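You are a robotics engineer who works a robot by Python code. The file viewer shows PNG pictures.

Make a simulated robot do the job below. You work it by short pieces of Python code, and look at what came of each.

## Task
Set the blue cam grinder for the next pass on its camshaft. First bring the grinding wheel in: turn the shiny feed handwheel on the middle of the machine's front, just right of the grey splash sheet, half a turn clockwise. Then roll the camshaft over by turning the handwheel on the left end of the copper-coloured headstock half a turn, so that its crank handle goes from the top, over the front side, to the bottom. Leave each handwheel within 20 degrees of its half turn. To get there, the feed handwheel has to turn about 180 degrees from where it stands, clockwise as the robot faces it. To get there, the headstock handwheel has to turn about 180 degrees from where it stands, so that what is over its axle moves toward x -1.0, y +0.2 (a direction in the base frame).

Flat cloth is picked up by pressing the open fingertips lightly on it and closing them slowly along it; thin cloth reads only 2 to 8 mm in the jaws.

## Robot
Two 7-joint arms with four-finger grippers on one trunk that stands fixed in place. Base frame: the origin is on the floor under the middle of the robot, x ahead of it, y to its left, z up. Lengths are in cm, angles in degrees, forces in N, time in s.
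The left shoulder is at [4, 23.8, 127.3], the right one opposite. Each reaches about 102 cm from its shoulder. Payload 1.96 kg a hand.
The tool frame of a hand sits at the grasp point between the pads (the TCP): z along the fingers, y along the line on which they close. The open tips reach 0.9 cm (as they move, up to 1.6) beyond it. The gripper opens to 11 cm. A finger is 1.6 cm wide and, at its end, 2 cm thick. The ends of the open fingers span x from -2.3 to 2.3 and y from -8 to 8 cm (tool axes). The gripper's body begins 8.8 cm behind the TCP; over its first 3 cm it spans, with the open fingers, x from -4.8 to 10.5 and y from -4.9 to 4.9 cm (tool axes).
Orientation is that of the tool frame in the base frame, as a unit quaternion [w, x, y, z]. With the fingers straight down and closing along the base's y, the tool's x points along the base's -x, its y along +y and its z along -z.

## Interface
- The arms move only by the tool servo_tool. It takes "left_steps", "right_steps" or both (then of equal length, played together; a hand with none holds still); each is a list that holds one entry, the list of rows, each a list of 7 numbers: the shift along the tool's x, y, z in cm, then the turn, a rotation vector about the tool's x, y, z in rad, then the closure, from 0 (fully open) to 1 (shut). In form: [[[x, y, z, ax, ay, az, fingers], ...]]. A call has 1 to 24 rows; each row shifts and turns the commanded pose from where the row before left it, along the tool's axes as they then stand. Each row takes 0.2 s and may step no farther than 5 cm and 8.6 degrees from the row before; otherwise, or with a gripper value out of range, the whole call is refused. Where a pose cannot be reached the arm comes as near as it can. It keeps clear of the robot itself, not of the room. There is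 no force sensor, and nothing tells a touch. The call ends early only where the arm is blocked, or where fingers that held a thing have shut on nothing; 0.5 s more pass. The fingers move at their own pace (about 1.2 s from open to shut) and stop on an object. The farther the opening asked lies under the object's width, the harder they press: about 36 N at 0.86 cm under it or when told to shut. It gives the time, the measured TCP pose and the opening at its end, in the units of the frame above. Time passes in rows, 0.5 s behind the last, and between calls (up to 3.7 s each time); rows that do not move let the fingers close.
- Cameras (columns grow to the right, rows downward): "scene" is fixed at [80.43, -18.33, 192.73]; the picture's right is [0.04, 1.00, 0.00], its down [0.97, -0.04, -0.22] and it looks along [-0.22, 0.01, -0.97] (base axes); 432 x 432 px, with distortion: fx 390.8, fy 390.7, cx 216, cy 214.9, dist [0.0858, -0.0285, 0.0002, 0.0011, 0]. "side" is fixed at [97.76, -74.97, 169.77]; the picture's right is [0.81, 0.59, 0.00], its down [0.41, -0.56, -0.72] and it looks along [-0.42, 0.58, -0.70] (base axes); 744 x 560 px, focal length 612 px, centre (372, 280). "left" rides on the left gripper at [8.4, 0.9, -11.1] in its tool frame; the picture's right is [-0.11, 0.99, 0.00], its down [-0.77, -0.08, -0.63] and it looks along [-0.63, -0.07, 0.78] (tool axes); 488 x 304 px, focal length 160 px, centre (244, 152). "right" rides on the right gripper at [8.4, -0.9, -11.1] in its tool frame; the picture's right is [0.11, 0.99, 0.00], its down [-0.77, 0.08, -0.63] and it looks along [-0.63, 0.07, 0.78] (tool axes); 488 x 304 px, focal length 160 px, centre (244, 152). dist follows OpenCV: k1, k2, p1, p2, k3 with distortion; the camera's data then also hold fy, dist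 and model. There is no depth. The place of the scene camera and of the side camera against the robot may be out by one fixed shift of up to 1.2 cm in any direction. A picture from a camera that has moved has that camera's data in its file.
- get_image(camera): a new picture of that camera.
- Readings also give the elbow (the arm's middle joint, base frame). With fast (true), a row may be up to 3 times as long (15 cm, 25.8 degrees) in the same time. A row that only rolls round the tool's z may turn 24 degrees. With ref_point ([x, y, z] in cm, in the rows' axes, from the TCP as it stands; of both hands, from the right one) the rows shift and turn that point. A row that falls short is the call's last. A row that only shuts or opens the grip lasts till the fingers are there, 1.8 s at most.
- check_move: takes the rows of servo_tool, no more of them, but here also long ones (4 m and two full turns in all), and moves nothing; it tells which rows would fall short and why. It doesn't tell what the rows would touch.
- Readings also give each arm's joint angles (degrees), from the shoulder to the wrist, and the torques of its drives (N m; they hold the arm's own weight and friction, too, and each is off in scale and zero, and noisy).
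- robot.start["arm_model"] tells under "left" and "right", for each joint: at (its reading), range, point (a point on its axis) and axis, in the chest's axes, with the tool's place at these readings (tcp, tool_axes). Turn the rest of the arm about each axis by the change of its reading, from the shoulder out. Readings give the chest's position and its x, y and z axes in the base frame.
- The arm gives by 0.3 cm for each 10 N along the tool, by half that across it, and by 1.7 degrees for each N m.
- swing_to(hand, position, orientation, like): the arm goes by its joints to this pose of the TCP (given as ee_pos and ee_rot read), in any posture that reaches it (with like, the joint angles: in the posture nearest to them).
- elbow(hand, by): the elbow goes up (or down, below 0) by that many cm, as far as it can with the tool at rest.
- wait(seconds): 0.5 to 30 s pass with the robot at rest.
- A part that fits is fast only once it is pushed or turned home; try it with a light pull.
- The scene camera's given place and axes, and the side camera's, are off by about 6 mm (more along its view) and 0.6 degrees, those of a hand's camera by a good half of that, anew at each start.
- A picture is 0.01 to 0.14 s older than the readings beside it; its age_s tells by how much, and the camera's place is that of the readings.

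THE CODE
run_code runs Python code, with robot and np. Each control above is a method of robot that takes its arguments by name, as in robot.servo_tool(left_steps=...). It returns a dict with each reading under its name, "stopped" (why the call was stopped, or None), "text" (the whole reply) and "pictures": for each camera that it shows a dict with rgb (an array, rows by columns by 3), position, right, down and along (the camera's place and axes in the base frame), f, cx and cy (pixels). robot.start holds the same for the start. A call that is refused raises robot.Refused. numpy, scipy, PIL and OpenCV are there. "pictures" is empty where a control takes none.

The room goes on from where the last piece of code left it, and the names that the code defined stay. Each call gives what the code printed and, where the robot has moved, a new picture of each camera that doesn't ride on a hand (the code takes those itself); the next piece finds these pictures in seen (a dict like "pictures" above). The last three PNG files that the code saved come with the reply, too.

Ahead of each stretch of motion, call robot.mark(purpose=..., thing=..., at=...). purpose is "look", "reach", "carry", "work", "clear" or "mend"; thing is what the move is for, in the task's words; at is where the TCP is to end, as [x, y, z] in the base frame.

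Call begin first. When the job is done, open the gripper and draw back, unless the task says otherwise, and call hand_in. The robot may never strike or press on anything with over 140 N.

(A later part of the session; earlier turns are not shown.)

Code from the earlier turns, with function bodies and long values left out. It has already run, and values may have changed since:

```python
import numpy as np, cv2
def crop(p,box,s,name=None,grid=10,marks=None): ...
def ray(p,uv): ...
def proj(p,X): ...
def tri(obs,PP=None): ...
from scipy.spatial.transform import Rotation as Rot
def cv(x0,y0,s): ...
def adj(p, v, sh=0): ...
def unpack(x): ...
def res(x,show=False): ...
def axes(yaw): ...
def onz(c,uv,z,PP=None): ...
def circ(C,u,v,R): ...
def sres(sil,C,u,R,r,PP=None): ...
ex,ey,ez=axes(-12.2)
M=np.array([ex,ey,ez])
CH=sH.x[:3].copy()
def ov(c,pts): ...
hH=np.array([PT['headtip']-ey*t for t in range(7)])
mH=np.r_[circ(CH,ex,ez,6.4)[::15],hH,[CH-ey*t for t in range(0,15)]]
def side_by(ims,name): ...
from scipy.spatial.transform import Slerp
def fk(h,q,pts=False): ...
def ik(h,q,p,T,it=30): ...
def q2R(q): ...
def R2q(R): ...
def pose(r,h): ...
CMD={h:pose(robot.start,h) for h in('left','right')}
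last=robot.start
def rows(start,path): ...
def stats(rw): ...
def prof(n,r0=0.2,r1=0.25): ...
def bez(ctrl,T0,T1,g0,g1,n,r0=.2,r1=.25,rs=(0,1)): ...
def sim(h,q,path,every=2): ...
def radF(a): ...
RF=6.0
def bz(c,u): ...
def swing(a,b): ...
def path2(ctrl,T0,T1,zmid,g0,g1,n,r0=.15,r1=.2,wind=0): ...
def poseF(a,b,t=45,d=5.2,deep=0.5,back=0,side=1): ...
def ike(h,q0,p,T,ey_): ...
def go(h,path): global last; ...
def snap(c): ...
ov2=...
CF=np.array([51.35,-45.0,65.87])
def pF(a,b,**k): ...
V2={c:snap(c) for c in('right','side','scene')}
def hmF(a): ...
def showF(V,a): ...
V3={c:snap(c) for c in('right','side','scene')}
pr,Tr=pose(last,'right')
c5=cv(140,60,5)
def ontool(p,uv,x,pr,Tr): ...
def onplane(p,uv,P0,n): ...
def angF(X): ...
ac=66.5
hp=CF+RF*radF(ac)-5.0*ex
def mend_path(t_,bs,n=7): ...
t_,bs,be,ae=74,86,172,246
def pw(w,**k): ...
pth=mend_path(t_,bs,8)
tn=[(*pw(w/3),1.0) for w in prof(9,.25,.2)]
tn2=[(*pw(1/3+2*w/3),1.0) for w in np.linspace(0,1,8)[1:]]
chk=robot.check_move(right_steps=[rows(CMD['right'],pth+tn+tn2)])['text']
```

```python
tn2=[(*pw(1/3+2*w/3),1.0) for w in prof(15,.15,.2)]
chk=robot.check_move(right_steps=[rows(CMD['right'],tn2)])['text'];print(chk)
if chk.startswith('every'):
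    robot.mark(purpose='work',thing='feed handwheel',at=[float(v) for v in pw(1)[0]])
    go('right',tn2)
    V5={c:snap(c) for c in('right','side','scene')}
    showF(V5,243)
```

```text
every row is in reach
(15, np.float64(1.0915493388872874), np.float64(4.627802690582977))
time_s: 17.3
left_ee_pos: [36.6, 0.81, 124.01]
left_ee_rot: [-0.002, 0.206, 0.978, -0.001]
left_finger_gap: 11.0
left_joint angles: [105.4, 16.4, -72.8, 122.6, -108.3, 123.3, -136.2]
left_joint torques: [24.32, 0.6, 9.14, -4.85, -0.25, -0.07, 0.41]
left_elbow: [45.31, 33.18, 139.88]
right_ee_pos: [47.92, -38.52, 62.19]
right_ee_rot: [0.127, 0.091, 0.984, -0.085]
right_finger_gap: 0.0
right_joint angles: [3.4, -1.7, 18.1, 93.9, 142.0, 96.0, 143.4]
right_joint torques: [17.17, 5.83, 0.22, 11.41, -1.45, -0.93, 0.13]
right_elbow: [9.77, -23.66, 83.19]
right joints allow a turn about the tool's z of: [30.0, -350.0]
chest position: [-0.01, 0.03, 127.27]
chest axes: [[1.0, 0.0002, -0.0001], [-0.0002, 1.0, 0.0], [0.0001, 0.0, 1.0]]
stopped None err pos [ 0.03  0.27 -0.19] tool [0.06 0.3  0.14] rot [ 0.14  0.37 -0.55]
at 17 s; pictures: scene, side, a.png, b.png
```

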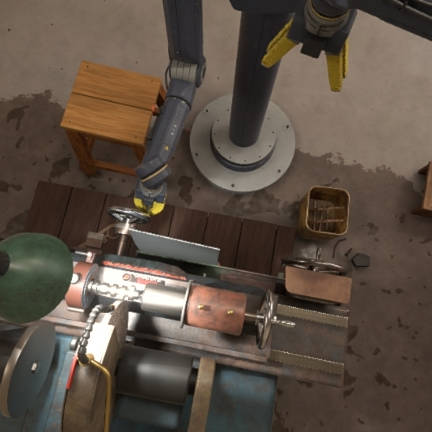

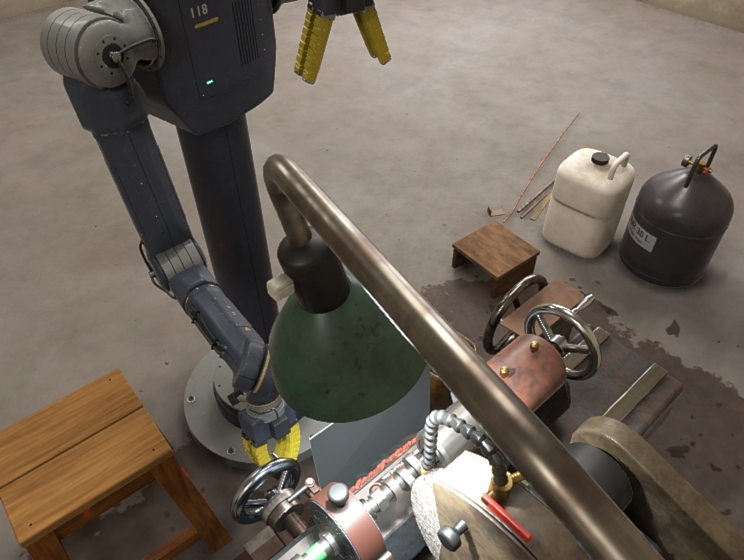

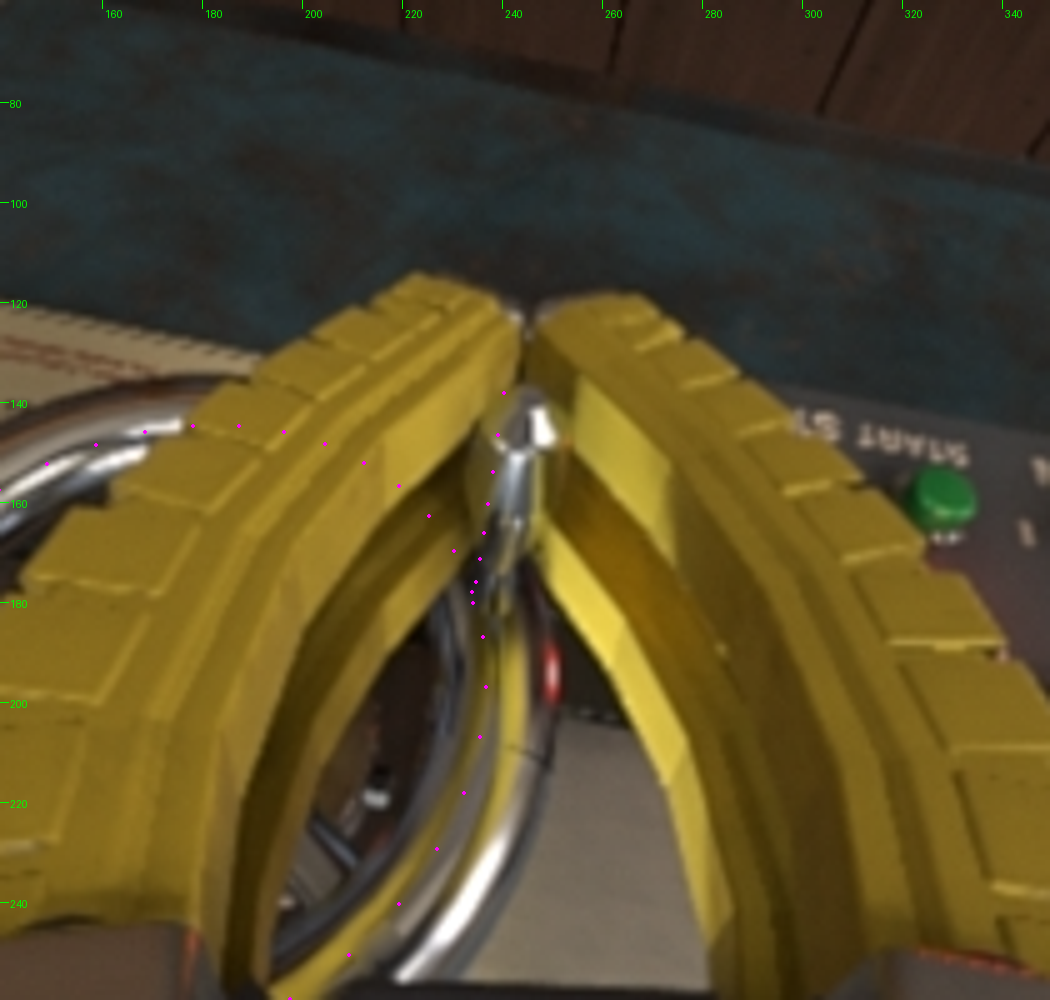

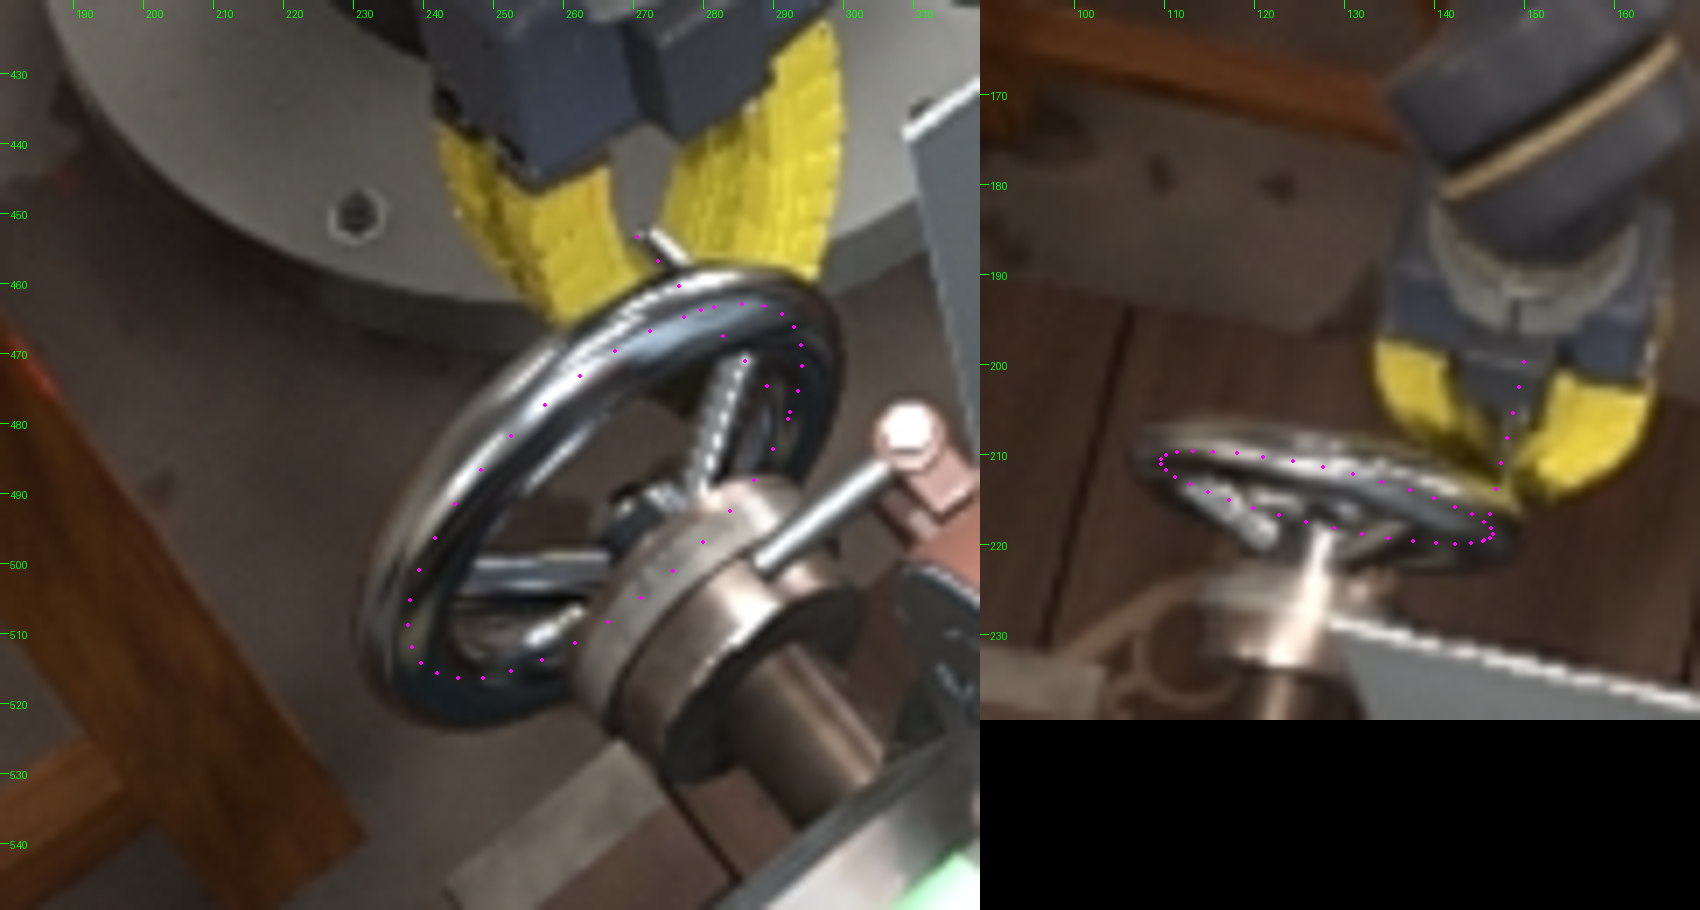

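```python
pr,Tr=pose(last,'right')
print(angF(onplane(V5['right'],c5(518,460),CF-5.6*ex,ex)))
for q in [(522,330),(510,308),(495,298),(420,272),(380,300),(530,325),(548,303),(600,293),(645,295),(680,330)]:
    print(q,ontool(V5['right'],c5(*q),2.2,pr,Tr))
RH=6.45
def radH(a): a=np.radians(a);return np.cos(a)*ez-np.sin(a)*ex
def poseH(a,p=25,t=74,d=4.7,hz=-1.1,hy=0):
    r=radH(270-p);t=np.radians(t)
    z=-np.cos(t)*ey+np.sin(t)*r;x=np.sin(t)*ey+np.cos(t)*r
    T=np.array([x,np.cross(z,x),z]).T
    return CH+RH*radH(a)+d*ey-T@np.array([0,hy,hz]),T
pl,Tl=CMD['left']
pg,Tg=poseH(0,hz=4.5);print(pg,Tg,np.degrees(Rot.from_matrix(Tl.T@Tg).magnitude()))
tnH=[(*poseH(a,hz=np.interp(a,[50,125],[-1.1,2])),1) for a in np.linspace(0,180,10)]
for wind in(0,):
    app=path2([pl,pl+np.array([15,2,-3]),pg-12*Tg[:,2],pg],Tl,Tg,[],0,0.55,24,.15,.2,wind=wind)
    print(stats(rows(CMD['left'],app)))
    q=sim('left',last['left_joint angles'],app,2)
    q=sim('left',q,tnH,3)
    print(robot.check_move(left_steps=[rows(CMD['left'],app[1::2]+tnH)])['text'])
```

```text
(np.float64(6.29), np.float64(245.4))
(522, 330) [ 2.2  -0.15 -0.11]
(510, 308) [ 2.2  -0.34  0.55]
(495, 298) [ 2.2  -0.58  0.84]
(420, 272) [ 2.2  -1.86  1.51]
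(380, 300) [ 2.2  -2.38  0.41]
(530, 325) [ 2.2  -0.02  0.06]
(548, 303) [2.2  0.29 0.84]
(600, 293) [2.2  1.19 1.37]
(645, 295) [2.2  1.97 1.45]
(680, 330) [2.2  2.4  0.35]
[ 82.04   0.95 100.09] [[ 0.45  0.41  0.79]
 [ 0.89 -0.09 -0.45]
 [-0.12  0.91 -0.41]] 106.44870982804721
(24, np.float64(2.6292388571453125), np.float64(5.850137327472803))
0 [ 106.   17.  -73.  122. -109.  123. -137.] err 0.000 tcp [ 37.   1. 124.] elb [ 45.  34. 140.] wr [ 37.   1. 147.]
2 [ 106.   19.  -75.  121. -111.  121. -145.] err 0.000 tcp [ 40.   1. 123.] elb [ 45.  35. 140.] wr [ 39.   2. 146.]
4 [ 105.   22.  -79.  120. -116.  115. -157.] err 0.000 tcp [ 45.   2. 122.] elb [ 45.  38. 139.] wr [ 41.   4. 144.]
6 [ 103.   25.  -82.  119. -122.  108. -167.] err 0.000 tcp [ 49.   3. 119.] elb [ 44.  40. 137.] wr [ 44.   6. 141.]
8 [ 105.   28.  -91.  119. -123.   93. -171.] err 0.006 tcp [ 54.   3. 117.] elb [ 43.  42. 138.] wr [ 46.   8. 138.]
10 [ 111.   29. -105.  117. -124.   73. -171.] err 0.002 tcp [ 59.   3. 114.] elb [ 42.  42. 141.] wr [ 49.   9. 134.]
12 [ 111.   29. -113.  114. -132.   60. -171.] err 0.000 tcp [ 63.   4. 112.] elb [ 42.  42. 140.] wr [ 51.  11. 130.]
14 [ 107.   28. -117.  110. -143.   51. -171.] err 0.000 tcp [ 68.   4. 109.] elb [ 43.  42. 138.] wr [ 54.  12. 125.]
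16 [ 102.   27. -118.  104. -156.   45. -171.] err 0.000 tcp [ 72.   4. 106.] elb [ 44.  42. 134.] wr [ 56.  13. 120.]
18 [  95.   26. -117.   96. -163.   40. -171.] err 0.119 tcp [ 76.   3. 103.] elb [ 45.  40. 130.] wr [ 59.  13. 115.]
20 [  89.   24. -114.   88. -163.   37. -171.] err 0.325 tcp [ 80.   2. 101.] elb [ 46.  39. 125.] wr [ 62.  12. 111.]
22 [  87.   22. -112.   84. -163.   36. -171.] err 0.422 tcp [ 82.   1. 100.] elb [ 46.  37. 124.] wr [ 63.  11. 110.]
23 [  86.   22. -112.   84. -163.   36. -171.] err 0.434 tcp [ 82.   1. 100.] elb [ 46.  37. 123.] wr [ 63.  11. 110.]
0 [  83.   15. -111.   68. -163.   26. -171.] err 0.360 tcp [86. -2. 98.] elb [ 47.  32. 121.] wr [ 68.   8. 107.]
3 [  80.   20. -110.   83. -163.   39. -171.] err 0.560 tcp [81. -0. 95.] elb [ 46.  36. 119.] wr [ 62.   9. 105.]
6 [  74.   22. -107.   84. -163.   41. -171.] err 0.701 tcp [79.  1. 89.] elb [ 44.  37. 114.] wr [ 59.  10. 100.]
9 [  67.   15.  -98.   64. -163.   26. -171.] err 0.662 tcp [84. -0. 86.] elb [ 44.  32. 110.] wr [65.  9. 96.]
left hand would fall short: row 10, 11, 12, 13, 14, 15, 16, 17, 18, 19, 20, 21, 22 (row 10: joint 5, 7 at its end (1 is at the shoulder); short by 4.0 cm and 8.0 degrees; another posture of the arm reaches the last pose)
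at 17 s; pictures: scene, side
```

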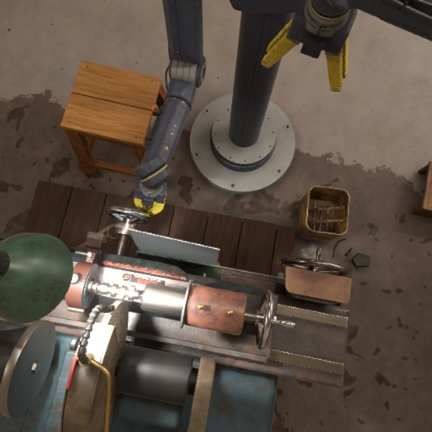

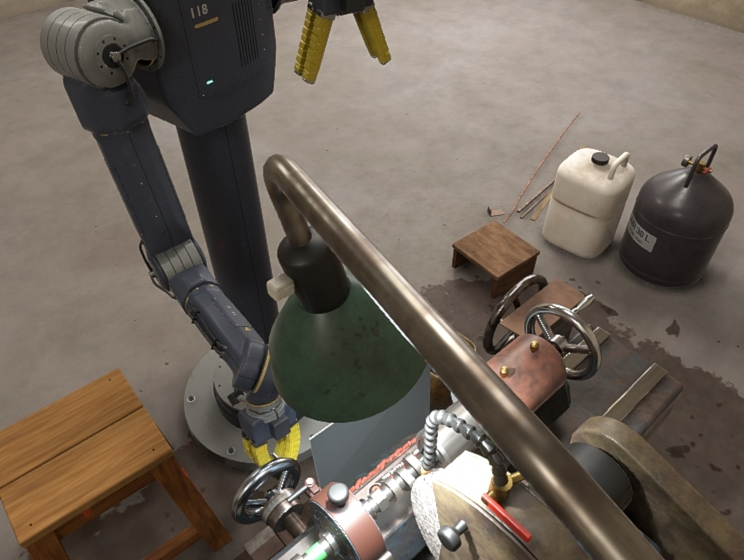

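```python
def poseH(a,p=25,t=74,d=4.7,hz=-1.1,hy=0,side=1):
    r=radH(270-p);t=np.radians(t)
    z=-np.cos(t)*ey+np.sin(t)*r;x=side*(np.sin(t)*ey+np.cos(t)*r)
    T=np.array([x,np.cross(z,x),z]).T
    return CH+RH*radH(a)+d*ey-T@np.array([0,side*hy,hz]),T
for side,pa,pb,t in[(-1,25,25,74),(-1,35,20,76),(-1,20,20,70),(1,20,20,70),(1,20,20,65)]:
    print('==',side,pa,pb,t)
    pg,Tg=poseH(0,pa,t,hz=4.5,side=side)
    tnH=[(*poseH(a,pa+(pb-pa)*a/180,t,hz=np.interp(a,[50,125],[-1.1,2]),side=side),1) for a in np.linspace(0,180,10)]
    app=path2([pl,pl+np.array([15,2,-3]),pg-12*Tg[:,2],pg],Tl,Tg,[],0,0.55,24,.15,.2)
    print(stats(rows(CMD['left'],app)))
    q=sim('left',last['left_joint angles'],app,4)
    q=sim('left',q,tnH,3)
    print(robot.check_move(left_steps=[rows(CMD['left'],app[1::2]+tnH)])['text'])
```

```text
== -1 25 25 74
(24, np.float64(2.6292388571453125), np.float64(5.946354989073602))
0 [ 105.   17.  -73.  122. -109.  123. -136.] err 0.000 tcp [ 37.   1. 124.] elb [ 45.  34. 140.] wr [ 37.   1. 147.]
4 [ 103.   22.  -76.  120. -119.  119. -129.] err 0.000 tcp [ 45.   2. 122.] elb [ 45.  37. 137.] wr [ 41.   4. 144.]
8 [  94.   27.  -77.  119. -135.  110. -115.] err 0.000 tcp [ 54.   3. 117.] elb [ 45.  41. 131.] wr [ 46.   8. 138.]
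12 [  80.   30.  -73.  114. -152.   96. -100.] err 0.000 tcp [ 63.   4. 112.] elb [ 43.  43. 122.] wr [ 51.  11. 130.]
16 [  65.   29.  -66.  104. -163.   76.  -84.] err 0.004 tcp [ 72.   4. 106.] elb [ 41.  42. 112.] wr [ 56.  13. 120.]
20 [  62.   24.  -69.   88. -163.   50.  -57.] err 0.067 tcp [ 80.   2. 101.] elb [ 41.  39. 109.] wr [ 62.  12. 111.]
23 [  59.   21.  -65.   82. -163.   45.  -55.] err 0.084 tcp [ 82.   1. 100.] elb [ 41.  37. 107.] wr [ 64.  11. 109.]
0 [  61.   14.  -66.   68. -162.   36.  -58.] err 0.000 tcp [86. -2. 98.] elb [ 43.  32. 107.] wr [ 68.   9. 107.]
3 [  51.   18.  -58.   81. -163.   44.  -61.] err 0.169 tcp [81. -0. 95.] elb [ 38.  35. 101.] wr [ 63.  10. 104.]
6 [  38.   13.  -43.   80. -163.   43.  -79.] err 0.161 tcp [79.  1. 89.] elb [33. 31. 94.] wr [61. 11. 99.]
9 [  42.    6.  -38.   62. -161.   32.  -90.] err 0.000 tcp [84. -0. 86.] elb [35. 26. 96.] wr [66. 10. 95.]
left hand would fall short: row 10, 11, 12, 13, 14, 15, 16, 17, 18, 19, 20, 21 (row 10: joint 5 at its end (1 is at the shoulder); short by 1.3 cm and 3.0 degrees; another posture of the arm reaches the last pose)
== -1 35 20 76
(24, np.float64(2.6270300493174448), np.float64(5.669571208765675))
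0 [ 105.   17.  -73.  122. -109.  123. -136.] err 0.000 tcp [ 37.   1. 124.] elb [ 45.  34. 140.] wr [ 37.   1. 147.]
4 [ 103.   22.  -77.  119. -119.  119. -129.] err 0.000 tcp [ 45.   2. 122.] elb [ 45.  37. 137.] wr [ 42.   3. 144.]
8 [  95.   26.  -78.  115. -133.  111. -117.] err 0.000 tcp [ 54.   3. 118.] elb [ 45.  40. 132.] wr [ 48.   7. 139.]
12 [  84.   28.  -74.  110. -146.  100. -102.] err 0.000 tcp [ 64.   3. 113.] elb [ 44.  42. 124.] wr [ 53.   9. 132.]
16 [  71.   26.  -67.   99. -157.   85.  -88.] err 0.000 tcp [ 73.   3. 107.] elb [ 43.  40. 115.] wr [ 59.  11. 124.]
20 [  60.   19.  -57.   85. -163.   67.  -76.] err 0.000 tcp [ 80.   2. 102.] elb [ 42.  35. 107.] wr [ 64.  11. 116.]
23 [  58.   16.  -56.   80. -163.   62.  -72.] err 0.000 tcp [ 82.   1. 101.] elb [ 42.  34. 106.] wr [ 66.  10. 113.]
0 [  59.   10.  -55.   65. -159.   53.  -76.] err 0.000 tcp [86. -2. 98.] elb [ 43.  29. 106.] wr [ 70.   8. 110.]
3 [  59.   20.  -72.   81. -163.   47.  -49.] err 0.134 tcp [81. -0. 95.] elb [ 41.  36. 107.] wr [ 63.   9. 106.]
6 [  42.   16.  -52.   81. -163.   43.  -64.] err 0.287 tcp [79.  1. 89.] elb [35. 33. 97.] wr [60. 10. 99.]
9 [  37.   -0.  -26.   62. -163.   29. -102.] err 0.007 tcp [84. -0. 86.] elb [33. 22. 94.] wr [65. 10. 94.]
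left hand would fall short: row 16, 17, 18, 19, 20, 21, 22 (row 16: joint 5 at its end (1 is at the shoulder); short by 2.4 cm and 2.0 degrees; another posture of the arm reaches the last pose)
== -1 20 20 70
(24, np.float64(2.646453837229737), np.float64(6.054415820198727))
0 [ 105.   17.  -73.  122. -109.  123. -136.] err 0.000 tcp [ 37.   1. 124.] elb [ 45.  34. 140.] wr [ 37.   1. 147.]
4 [ 102.   22.  -76.  121. -119.  118. -129.] err 0.000 tcp [ 45.   2. 121.] elb [ 45.  38. 137.] wr [ 41.   4. 144.]
8 [  92.   29.  -76.  120. -136.  108. -116.] err 0.000 tcp [ 54.   3. 117.] elb [ 44.  42. 130.] wr [ 46.   9. 137.]
12 [  77.   32.  -71.  116. -152.   92. -101.] err 0.000 tcp [ 63.   4. 111.] elb [ 42.  45. 120.] wr [ 51.  12. 128.]
16 [  60.   30.  -61.  105. -163.   70.  -87.] err 0.000 tcp [ 72.   4. 105.] elb [ 39.  43. 109.] wr [ 56.  15. 118.]
20 [  50.   21.  -52.   87. -163.   46.  -77.] err 0.000 tcp [ 80.   2. 101.] elb [ 38.  37. 102.] wr [ 62.  14. 109.]
23 [  49.   17.  -49.   81. -161.   40.  -76.] err 0.000 tcp [ 82.   1. 100.] elb [ 38.  35. 101.] wr [ 64.  13. 107.]
0 [  53.   11.  -51.   67. -155.   32.  -79.] err 0.000 tcp [86. -2. 98.] elb [ 40.  30. 103.] wr [ 68.  10. 105.]
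3 [  43.   14.  -46.   79. -163.   37.  -78.] err 0.018 tcp [81. -0. 95.] elb [36. 32. 97.] wr [ 63.  12. 102.]
6 [  37.   13.  -42.   78. -162.   32.  -85.] err 0.000 tcp [79.  1. 89.] elb [32. 32. 94.] wr [61. 13. 96.]
9 [  44.   10.  -48.   59. -147.   19.  -89.] err 0.000 tcp [84. -0. 86.] elb [36. 29. 97.] wr [66. 12. 93.]
every row is in reach
== 1 20 20 70
(24, np.float64(2.6464538372297364), np.float64(6.249680393543512))
0 [ 106.   17.  -73.  122. -109.  123. -137.] err 0.000 tcp [ 37.   1. 124.] elb [ 45.  34. 140.] wr [ 37.   1. 147.]
4 [ 104.   23.  -79.  121. -116.  114. -157.] err 0.000 tcp [ 45.   2. 121.] elb [ 45.  38. 138.] wr [ 41.   4. 144.]
8 [ 105.   30.  -92.  120. -123.   90. -171.] err 0.006 tcp [ 54.   3. 117.] elb [ 43.  43. 137.] wr [ 46.   9. 137.]
12 [ 108.   32. -112.  116. -136.   57. -171.] err 0.000 tcp [ 63.   4. 111.] elb [ 42.  44. 138.] wr [ 51.  12. 128.]
16 [  97.   31. -114.  105. -163.   42. -171.] err 0.004 tcp [ 72.   4. 105.] elb [ 43.  44. 131.] wr [ 56.  15. 118.]
20 [  82.   27. -104.   89. -163.   34. -171.] err 0.512 tcp [ 80.   2. 101.] elb [ 44.  41. 121.] wr [ 62.  13. 109.]
23 [  78.   25. -102.   84. -163.   32. -171.] err 0.629 tcp [ 82.   1. 100.] elb [ 45.  39. 118.] wr [ 63.  12. 108.]
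0 [  76.   17.  -99.   68. -163.   23. -171.] err 0.570 tcp [86. -2. 98.] elb [ 46.  34. 116.] wr [ 68.  10. 105.]
3 [  73.   23. -100.   83. -163.   35. -171.] err 0.746 tcp [81. -0. 95.] elb [ 44.  38. 114.] wr [ 61.  10. 103.]
6 [  65.   24.  -96.   84. -163.   36. -171.] err 0.887 tcp [79.  1. 89.] elb [ 42.  39. 110.] wr [58. 11. 98.]
9 [  58.   16.  -83.   62. -163.   18. -171.] err 0.873 tcp [84. -0. 86.] elb [ 41.  33. 105.] wr [65. 11. 94.]
left hand would fall short: row 9, 10, 11, 12, 13, 14, 15, 16, 17, 18, 19, 20, 21, 22 (row 9: joint 5, 7 at its end (1 is at the shoulder); short by 1.7 cm and 4.0 degrees; another posture of the arm reaches the last pose)
== 1 20 20 65
(24, np.float64(2.6669426144455697), np.float64(6.419423294170878))
0 [ 105.   17.  -73.  122. -109.  123. -137.] err 0.000 tcp [ 37.   1. 124.] elb [ 45.  34. 140.] wr [ 37.   1. 147.]
4 [ 104.   23.  -78.  121. -116.  114. -158.] err 0.000 tcp [ 45.   2. 121.] elb [ 45.  38. 138.] wr [ 42.   5. 144.]
8 [ 107.   31.  -95.  120. -119.   84. -171.] err 0.010 tcp [ 54.   4. 117.] elb [ 42.  44. 139.] wr [ 47.  10. 137.]
12 [ 111.   32. -116.  115. -131.   48. -171.] err 0.000 tcp [ 63.   5. 111.] elb [ 41.  45. 140.] wr [ 51.  14. 128.]
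16 [  97.   33. -116.  103. -159.   33. -171.] err 0.000 tcp [ 72.   5. 105.] elb [ 43.  45. 131.] wr [ 57.  17. 118.]
20 [  80.   29. -101.   85. -163.   23. -171.] err 0.453 tcp [ 80.   3. 101.] elb [ 44.  42. 119.] wr [ 63.  16. 109.]
23 [  76.   26.  -97.   80. -163.   21. -171.] err 0.581 tcp [ 82.   2. 100.] elb [ 44.  40. 117.] wr [ 65.  15. 107.]
0 [  74.   18.  -96.   65. -163.   12. -171.] err 0.517 tcp [86. -2. 98.] elb [ 45.  34. 115.] wr [ 69.  12. 105.]
3 [  69.   24.  -93.   79. -163.   24. -171.] err 0.714 tcp [81. -0. 95.] elb [ 43.  39. 112.] wr [ 63.  12. 102.]
6 [  60.   25.  -87.   79. -163.   22. -171.] err 0.850 tcp [79.  1. 89.] elb [ 40.  39. 107.] wr [61. 14. 97.]
9 [  58.   16.  -81.   57. -163.    4. -171.] err 0.779 tcp [84.  0. 86.] elb [ 41.  33. 105.] wr [67. 13. 93.]
left hand would fall short: row 9, 10, 11, 12, 13, 14, 15, 16, 17, 18, 19, 20, 21, 22 (row 9: joint 5, 7 at its end (1 is at the shoulder); short by 0.3 cm and 1.0 degrees; another posture of the arm reaches the last pose)
at 17 s; pictures: scene, side
```

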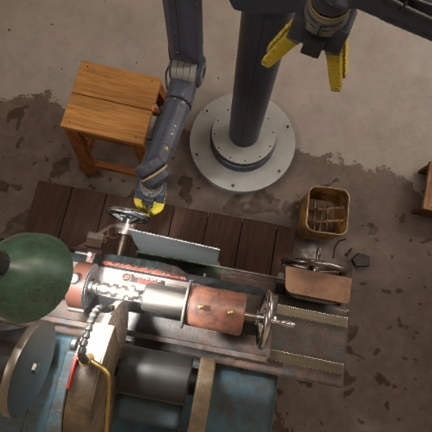

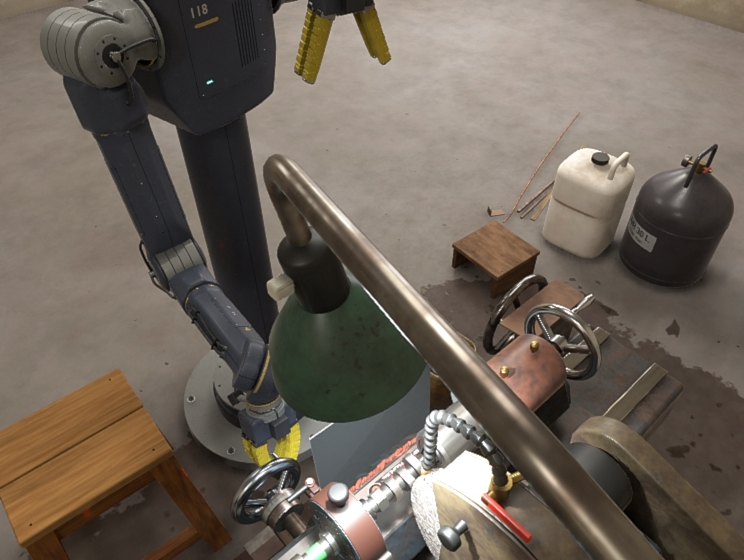

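```python
def hzf(a,p): return np.interp(a-(90-p),[-40,0,35,65],[-0.2,0.45,1.15,1.65])
for side,pa,pb,t in[(-1,45,45,72),(-1,55,55,72),(-1,50,50,68),(-1,60,45,72),(-1,55,55,75)]:
    print('==',side,pa,pb,t)
    pg,Tg=poseH(0,pa,t,hz=4.5,side=side)
    tnH=[(*poseH(a,pa+(pb-pa)*a/180,t,hz=hzf(a,pa),side=side),1) for a in np.linspace(0,180,10)]
    app=path2([pl,pl+np.array([15,2,-3]),pg-12*Tg[:,2],pg],Tl,Tg,[],0,0.55,24,.15,.2)
    print(stats(rows(CMD['left'],app)))
    q=sim('left',last['left_joint angles'],app,12)
    q=sim('left',q,tnH,3)
    print(robot.check_move(left_steps=[rows(CMD['left'],app[1::2]+tnH)])['text'])
```

```text
== -1 45 45 72
(24, np.float64(2.6575196784613326), np.float64(5.3906503430972235))
0 [ 105.   17.  -73.  122. -109.  123. -136.] err 0.000 tcp [ 37.   1. 124.] elb [ 45.  34. 140.] wr [ 37.   1. 147.]
12 [  85.   27.  -73.  104. -139.  101. -108.] err 0.000 tcp [ 64.   4. 114.] elb [ 45.  41. 125.] wr [ 56.  10. 134.]
23 [  63.   15.  -54.   72. -150.   69.  -83.] err 0.000 tcp [ 83.   1. 101.] elb [ 44.  32. 109.] wr [ 69.  11. 117.]
0 [  63.    9.  -53.   61. -148.   63.  -87.] err 0.000 tcp [86. -1. 98.] elb [ 44.  28. 109.] wr [ 72.   9. 113.]
3 [  56.   16.  -55.   78. -155.   66.  -79.] err 0.000 tcp [80.  0. 96.] elb [ 41.  33. 105.] wr [ 66.  11. 111.]
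6 [  52.   15.  -55.   74. -155.   60.  -80.] err 0.000 tcp [79.  1. 90.] elb [ 39.  33. 102.] wr [ 66.  11. 105.]
9 [  55.    8.  -53.   54. -146.   50.  -90.] err 0.000 tcp [85. -0. 86.] elb [ 41.  27. 104.] wr [ 71.  10. 102.]
every row is in reach
== -1 55 55 72
(24, np.float64(2.685898353804133), np.float64(5.246291996055087))
0 [ 105.   17.  -73.  122. -109.  123. -136.] err 0.000 tcp [ 37.   1. 124.] elb [ 45.  34. 140.] wr [ 37.   1. 147.]
12 [  88.   25.  -74.   98. -134.  104. -111.] err 0.000 tcp [ 65.   3. 115.] elb [ 45.  40. 127.] wr [ 59.   9. 136.]
23 [  69.   12.  -57.   63. -143.   76.  -88.] err 0.000 tcp [ 84.   1. 102.] elb [ 46.  30. 113.] wr [ 73.  10. 120.]
0 [  68.    7.  -56.   52. -142.   71.  -92.] err 0.000 tcp [86. -1. 98.] elb [ 46.  26. 113.] wr [ 75.   8. 116.]
3 [  62.   15.  -58.   71. -147.   74.  -83.] err 0.000 tcp [80.  0. 96.] elb [ 43.  32. 108.] wr [ 69.  10. 114.]
6 [  58.   14.  -58.   68. -147.   68.  -84.] err 0.000 tcp [79.  1. 90.] elb [ 42.  32. 105.] wr [ 69.  10. 108.]
9 [  61.    5.  -55.   45. -140.   59.  -96.] err 0.000 tcp [85. -0. 87.] elb [ 44.  25. 107.] wr [ 74.   9. 104.]
every row is in reach
== -1 50 50 68
(24, np.float64(2.6846365040639393), np.float64(5.280693628555819))
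0 [ 105.   17.  -73.  122. -109.  123. -136.] err 0.000 tcp [ 37.   1. 124.] elb [ 45.  34. 140.] wr [ 37.   1. 147.]
12 [  85.   27.  -71.  101. -134.  101. -111.] err 0.000 tcp [ 65.   4. 114.] elb [ 45.  41. 125.] wr [ 58.  11. 135.]
23 [  65.   14.  -53.   67. -141.   71.  -90.] err 0.000 tcp [ 83.   1. 101.] elb [ 44.  32. 111.] wr [ 72.  12. 118.]
0 [  65.    8.  -53.   56. -140.   66.  -95.] err 0.000 tcp [86. -1. 98.] elb [ 45.  28. 110.] wr [ 74.  10. 114.]
3 [  58.   16.  -54.   74. -146.   68.  -85.] err 0.000 tcp [80.  1. 96.] elb [ 42.  33. 106.] wr [ 68.  12. 112.]
6 [  54.   15.  -54.   70. -145.   63.  -87.] err 0.000 tcp [79.  1. 90.] elb [ 40.  33. 103.] wr [ 68.  12. 106.]
9 [  58.    6.  -52.   48. -136.   54. -100.] err 0.000 tcp [85. -0. 87.] elb [ 42.  26. 105.] wr [ 73.  11. 103.]
every row is in reach
== -1 60 45 72
(24, np.float64(2.7039085888046555), np.float64(5.198298722642013))
0 [ 105.   17.  -73.  122. -109.  123. -136.] err 0.000 tcp [ 37.   1. 124.] elb [ 45.  34. 140.] wr [ 37.   1. 147.]
12 [  89.   24.  -74.   94. -132.  106. -113.] err 0.000 tcp [ 65.   3. 115.] elb [ 46.  39. 127.] wr [ 60.   9. 136.]
23 [  72.   10.  -59.   57. -139.   80.  -91.] err 0.000 tcp [ 84.   1. 102.] elb [ 46.  29. 115.] wr [ 75.  10. 121.]
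0 [  71.    5.  -58.   46. -138.   74.  -95.] err 0.000 tcp [86. -1. 98.] elb [ 47.  25. 115.] wr [ 77.   8. 117.]
3 [  63.   15.  -60.   72. -146.   73.  -82.] err 0.000 tcp [80.  1. 96.] elb [ 43.  33. 109.] wr [ 69.  10. 114.]
6 [  56.   15.  -58.   72. -150.   63.  -80.] err 0.000 tcp [79.  1. 90.] elb [ 41.  33. 104.] wr [ 67.  11. 106.]
9 [  56.    8.  -55.   54. -144.   49.  -89.] err 0.000 tcp [85. -0. 86.] elb [ 42.  27. 104.] wr [ 71.  10. 102.]
every row is in reach
== -1 55 55 75
(24, np.float64(2.676578409814107), np.float64(5.267458764575301))
0 [ 105.   17.  -73.  122. -109.  123. -136.] err 0.000 tcp [ 37.   1. 124.] elb [ 45.  34. 140.] wr [ 37.   1. 147.]
12 [  89.   24.  -75.   98. -135.  105. -110.] err 0.000 tcp [ 65.   3. 115.] elb [ 46.  39. 127.] wr [ 58.   8. 136.]
23 [  70.   12.  -59.   64. -146.   78.  -85.] err 0.000 tcp [ 83.   1. 102.] elb [ 46.  30. 114.] wr [ 72.   9. 120.]
0 [  69.    7.  -58.   53. -145.   72.  -89.] err 0.000 tcp [86. -1. 98.] elb [ 46.  26. 113.] wr [ 75.   7. 116.]
3 [  63.   14.  -60.   72. -150.   75.  -80.] err 0.000 tcp [80.  0. 96.] elb [ 44.  32. 109.] wr [ 69.   9. 114.]
6 [  58.   14.  -60.   69. -151.   70.  -80.] err 0.000 tcp [79.  1. 90.] elb [ 42.  32. 106.] wr [ 68.   9. 108.]
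9 [  61.    5.  -57.   46. -144.   60.  -91.] err 0.000 tcp [85. -0. 87.] elb [ 44.  25. 107.] wr [ 74.   8. 105.]
every row is in reach
at 17 s; pictures: scene, side
```

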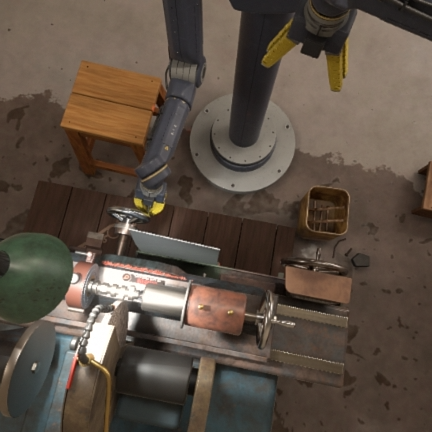

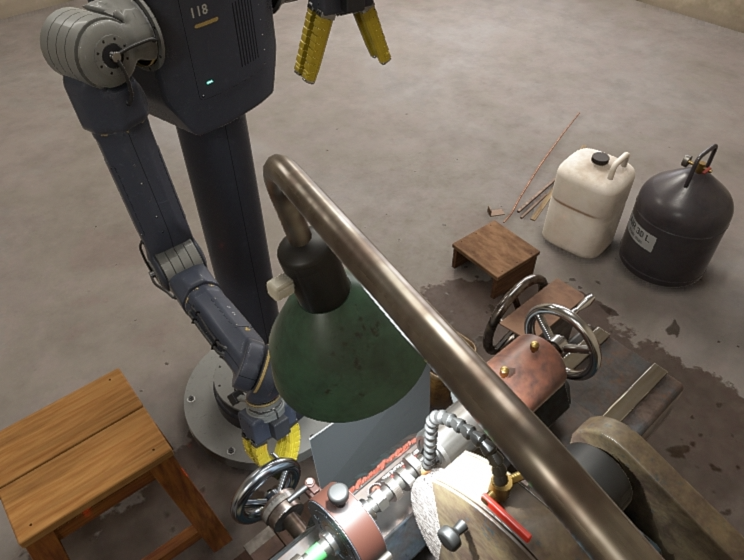

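```python
pc,Tc=CMD['right']
pe=pc-15*Tc[:,2]-6*ex
out=[(pc,Tc,0.68)]+bez([pc,pc-8*Tc[:,2],pe],Tc,Tc,0.6,0.0,9,.3,.3)
pa,pb,tH=50,38,72
def pH(a,hz=None,hy=0,d=None):
    p=pa+(pb-pa)*a/180
    return poseH(a,p,tH,d=np.interp(a,[0,110],[4.6,4.1]) if d is None else d,hz=hzf(a,p) if hz is None else hz,hy=hy,side=-1)
pg,Tg=pH(0,hz=4.5)
app=path2([pl,pl+np.array([15,2,-3]),pg-10*Tg[:,2],pg],Tl,Tg,[],0,0.6,22,.15,.22)
c1=robot.check_move(right_steps=[rows(CMD['right'],out)])['text']
c2=robot.check_move(left_steps=[rows(CMD['left'],app[1::2]+[(*pH(a),.8) for a in np.linspace(0,183,13)])])['text'];print(c1,c2)
if c1.startswith('every') and c2.startswith('every'):
    robot.mark(purpose='clear',thing='feed handwheel',at=[float(v) for v in pe])
    r=go('right',out)
    V6={c:snap(c) for c in('right','side','scene')}
    showF(V6,244)
    if r['stopped'] is None:
        robot.mark(purpose='reach',thing='crank handle of the headstock handwheel',at=[float(v) for v in pH(0)[0]])
        go('left',app)
        W1={c:snap(c) for c in('left','side','scene')}
        crop(W1['left'],(0,0,488,304),3,'c.png',grid=20,marks=ov2(W1['left'],mH))
```

```text
every row is in reach every row is in reach
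(10, np.float64(2.8228947079627362), np.float64(3.780526496364663e-15))
time_s: 20.4
left_ee_pos: [36.58, 0.81, 124.02]
left_ee_rot: [-0.002, 0.206, 0.978, -0.001]
left_finger_gap: 11.0
left_joint angles: [105.4, 16.4, -72.8, 122.6, -108.3, 123.3, -136.2]
left_joint torques: [24.76, -0.53, 9.36, -4.94, -0.31, -0.08, 0.41]
left_elbow: [45.31, 33.18, 139.88]
right_ee_pos: [38.38, -34.73, 76.48]
right_ee_rot: [0.129, 0.093, 0.983, -0.088]
right_finger_gap: 10.79
right_joint angles: [-6.6, 3.0, 9.0, 127.7, 124.2, 135.0, 130.1]
right_joint torques: [8.62, 3.91, -0.2, 8.09, -0.27, -0.12, 0.05]
right_elbow: [2.14, -26.72, 83.15]
right joints allow a turn about the tool's z of: [30.0, -360.0]
chest position: [-0.03, 0.03, 127.27]
chest axes: [[1.0, 0.0, 0.0], [0.0, 1.0, 0.0], [0.0, 0.0, 1.0]]
stopped None err pos [-0.02 -0.04 -0.18] tool [ 0.07 -0.02  0.17] rot [ 0.5   0.12 -0.34]
(22, np.float64(2.937502511853895), np.float64(5.86630525220081))
time_s: 25.3
left_ee_pos: [83.18, 0.6, 101.71]
left_ee_rot: [0.096, -0.54, 0.757, -0.355]
left_finger_gap: 4.46
left_joint angles: [66.0, 13.6, -56.2, 68.3, -146.2, 72.4, -85.4]
left_joint torques: [34.7, -0.56, 8.79, 4.93, -0.39, -0.75, 0.44]
left_elbow: [44.63, 31.4, 111.33]
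right_ee_pos: [38.4, -34.74, 76.46]
right_ee_rot: [0.128, 0.092, 0.984, -0.088]
right_finger_gap: 10.79
right_joint angles: [-6.6, 3.0, 8.9, 127.7, 124.2, 135.1, 130.0]
right_joint torques: [9.17, 2.92, -0.33, 7.61, -0.13, -0.21, 0.07]
right_elbow: [2.5, -26.64, 83.17]
left joints allow a turn about the tool's z of: [110.0, -270.0]
chest position: [-0.02, 0.02, 127.27]
chest axes: [[1.0, 0.0, 0.0], [0.0, 1.0, 0.0], [0.0, 0.0, 1.0]]
stopped None err pos [-0.02 -0.15  0.17] tool [ 0.18 -0.12 -0.07] rot [-0.16  0.2   0.1 ]
at 25 s; pictures: scene, side, a.png, b.png, c.png
```

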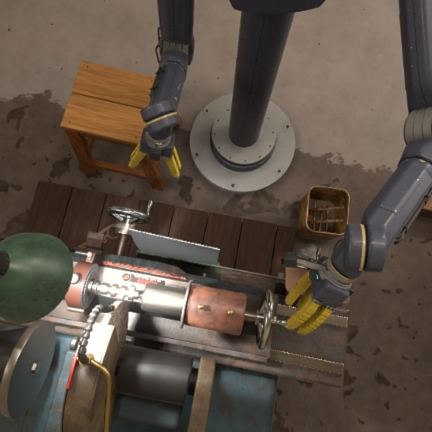

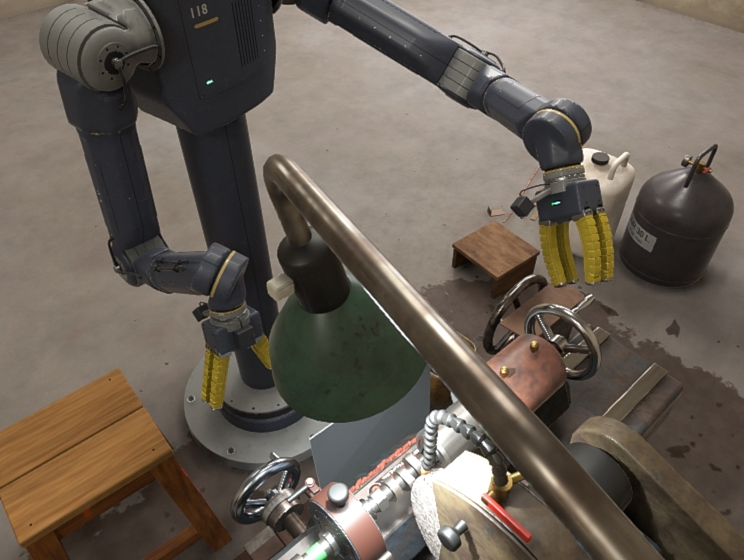

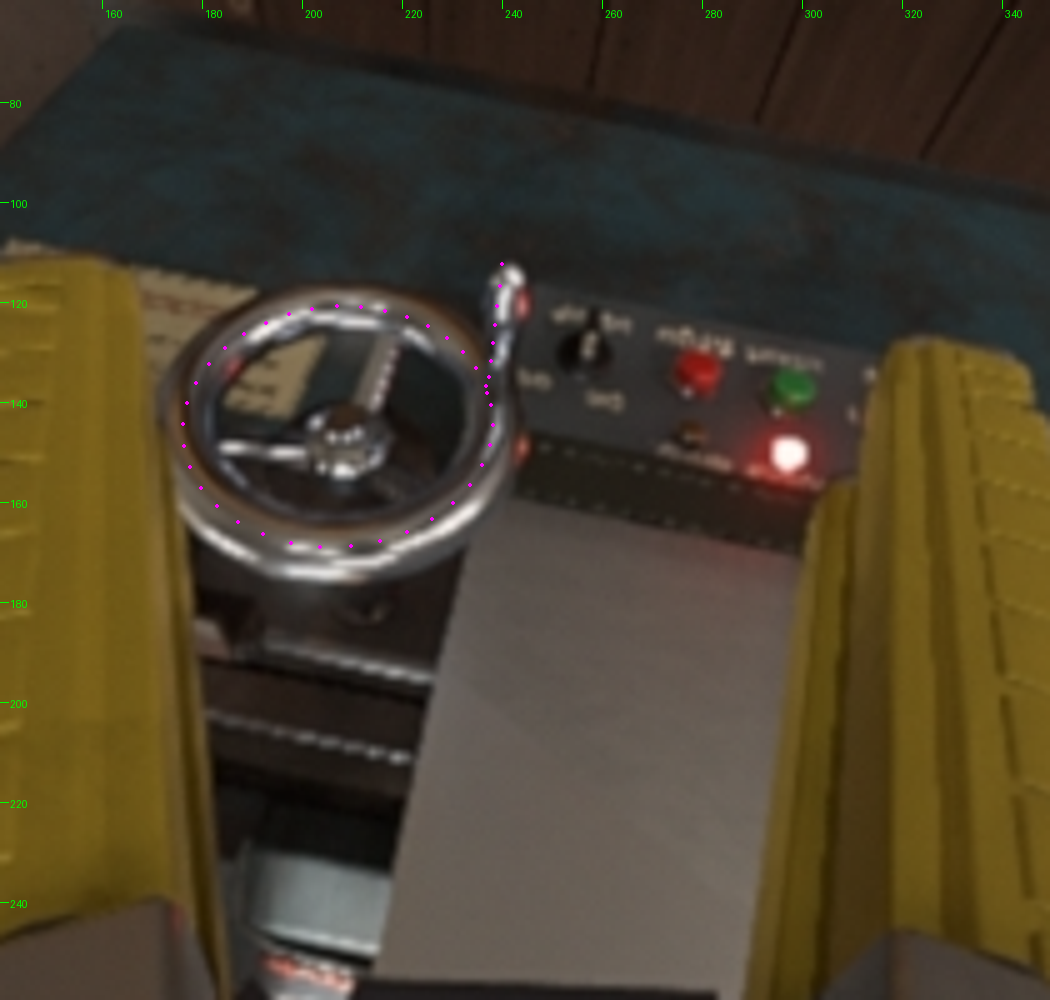

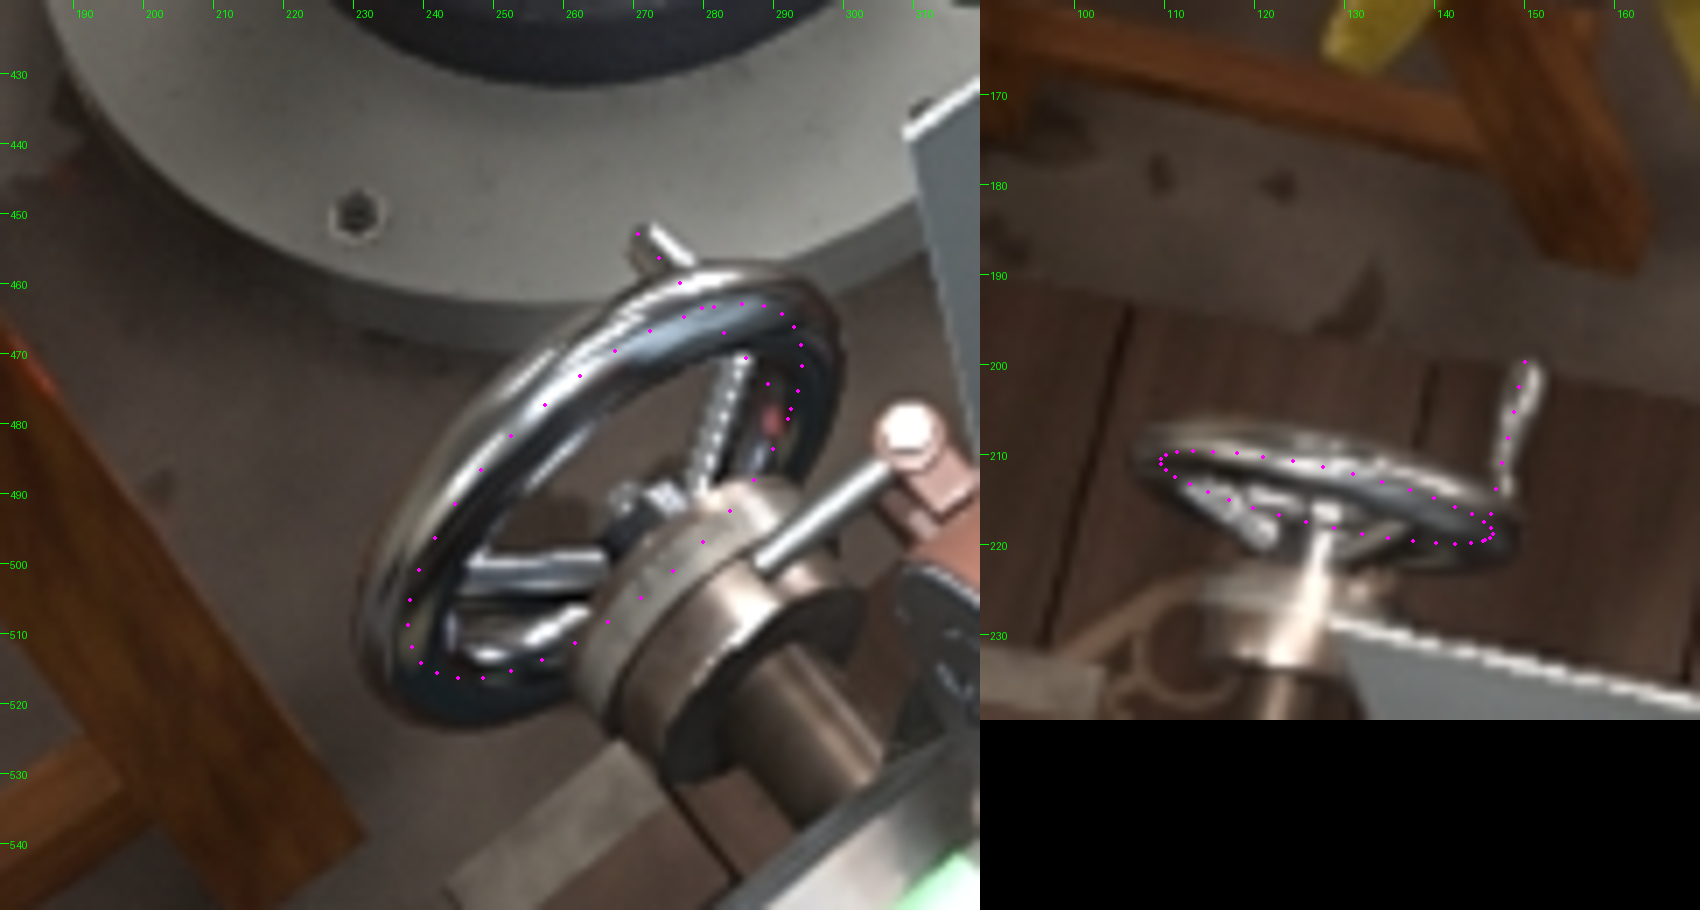

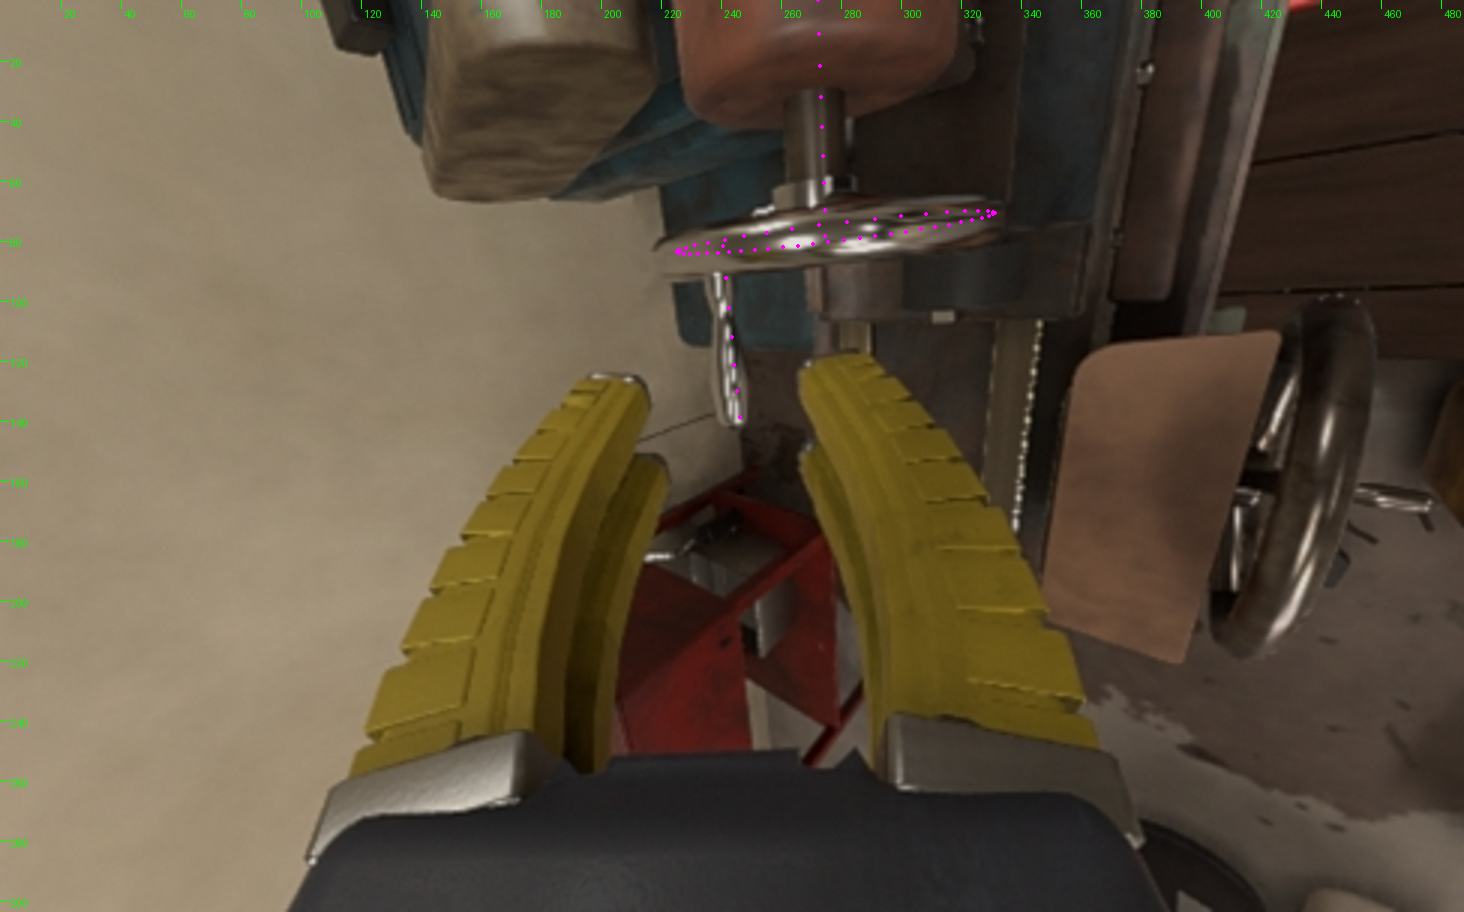

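```python
pr,Tr=pose(last,'left');g=last['left_finger_gap']/2
tips=np.array([pr+Tr@np.array([x,y,1.3]) for x in(-2.3,-.7,.7,2.3) for y in(-g,g,-g-2,g+2)]+[pr])
crop(W1['left'],(180,45,345,175),8,'a.png',marks=ov2(W1['left'],np.r_[tips,mH]))
side_by([crop(W1['side'],(540,255,625,335),10,marks=ov2(W1['side'],np.r_[tips,hH])),crop(W1['scene'],(255,285,325,345),12,marks=ov2(W1['scene'],np.r_[tips,hH]))],'b.png')
```

```text
at 25 s; pictures: a.png, b.png
```

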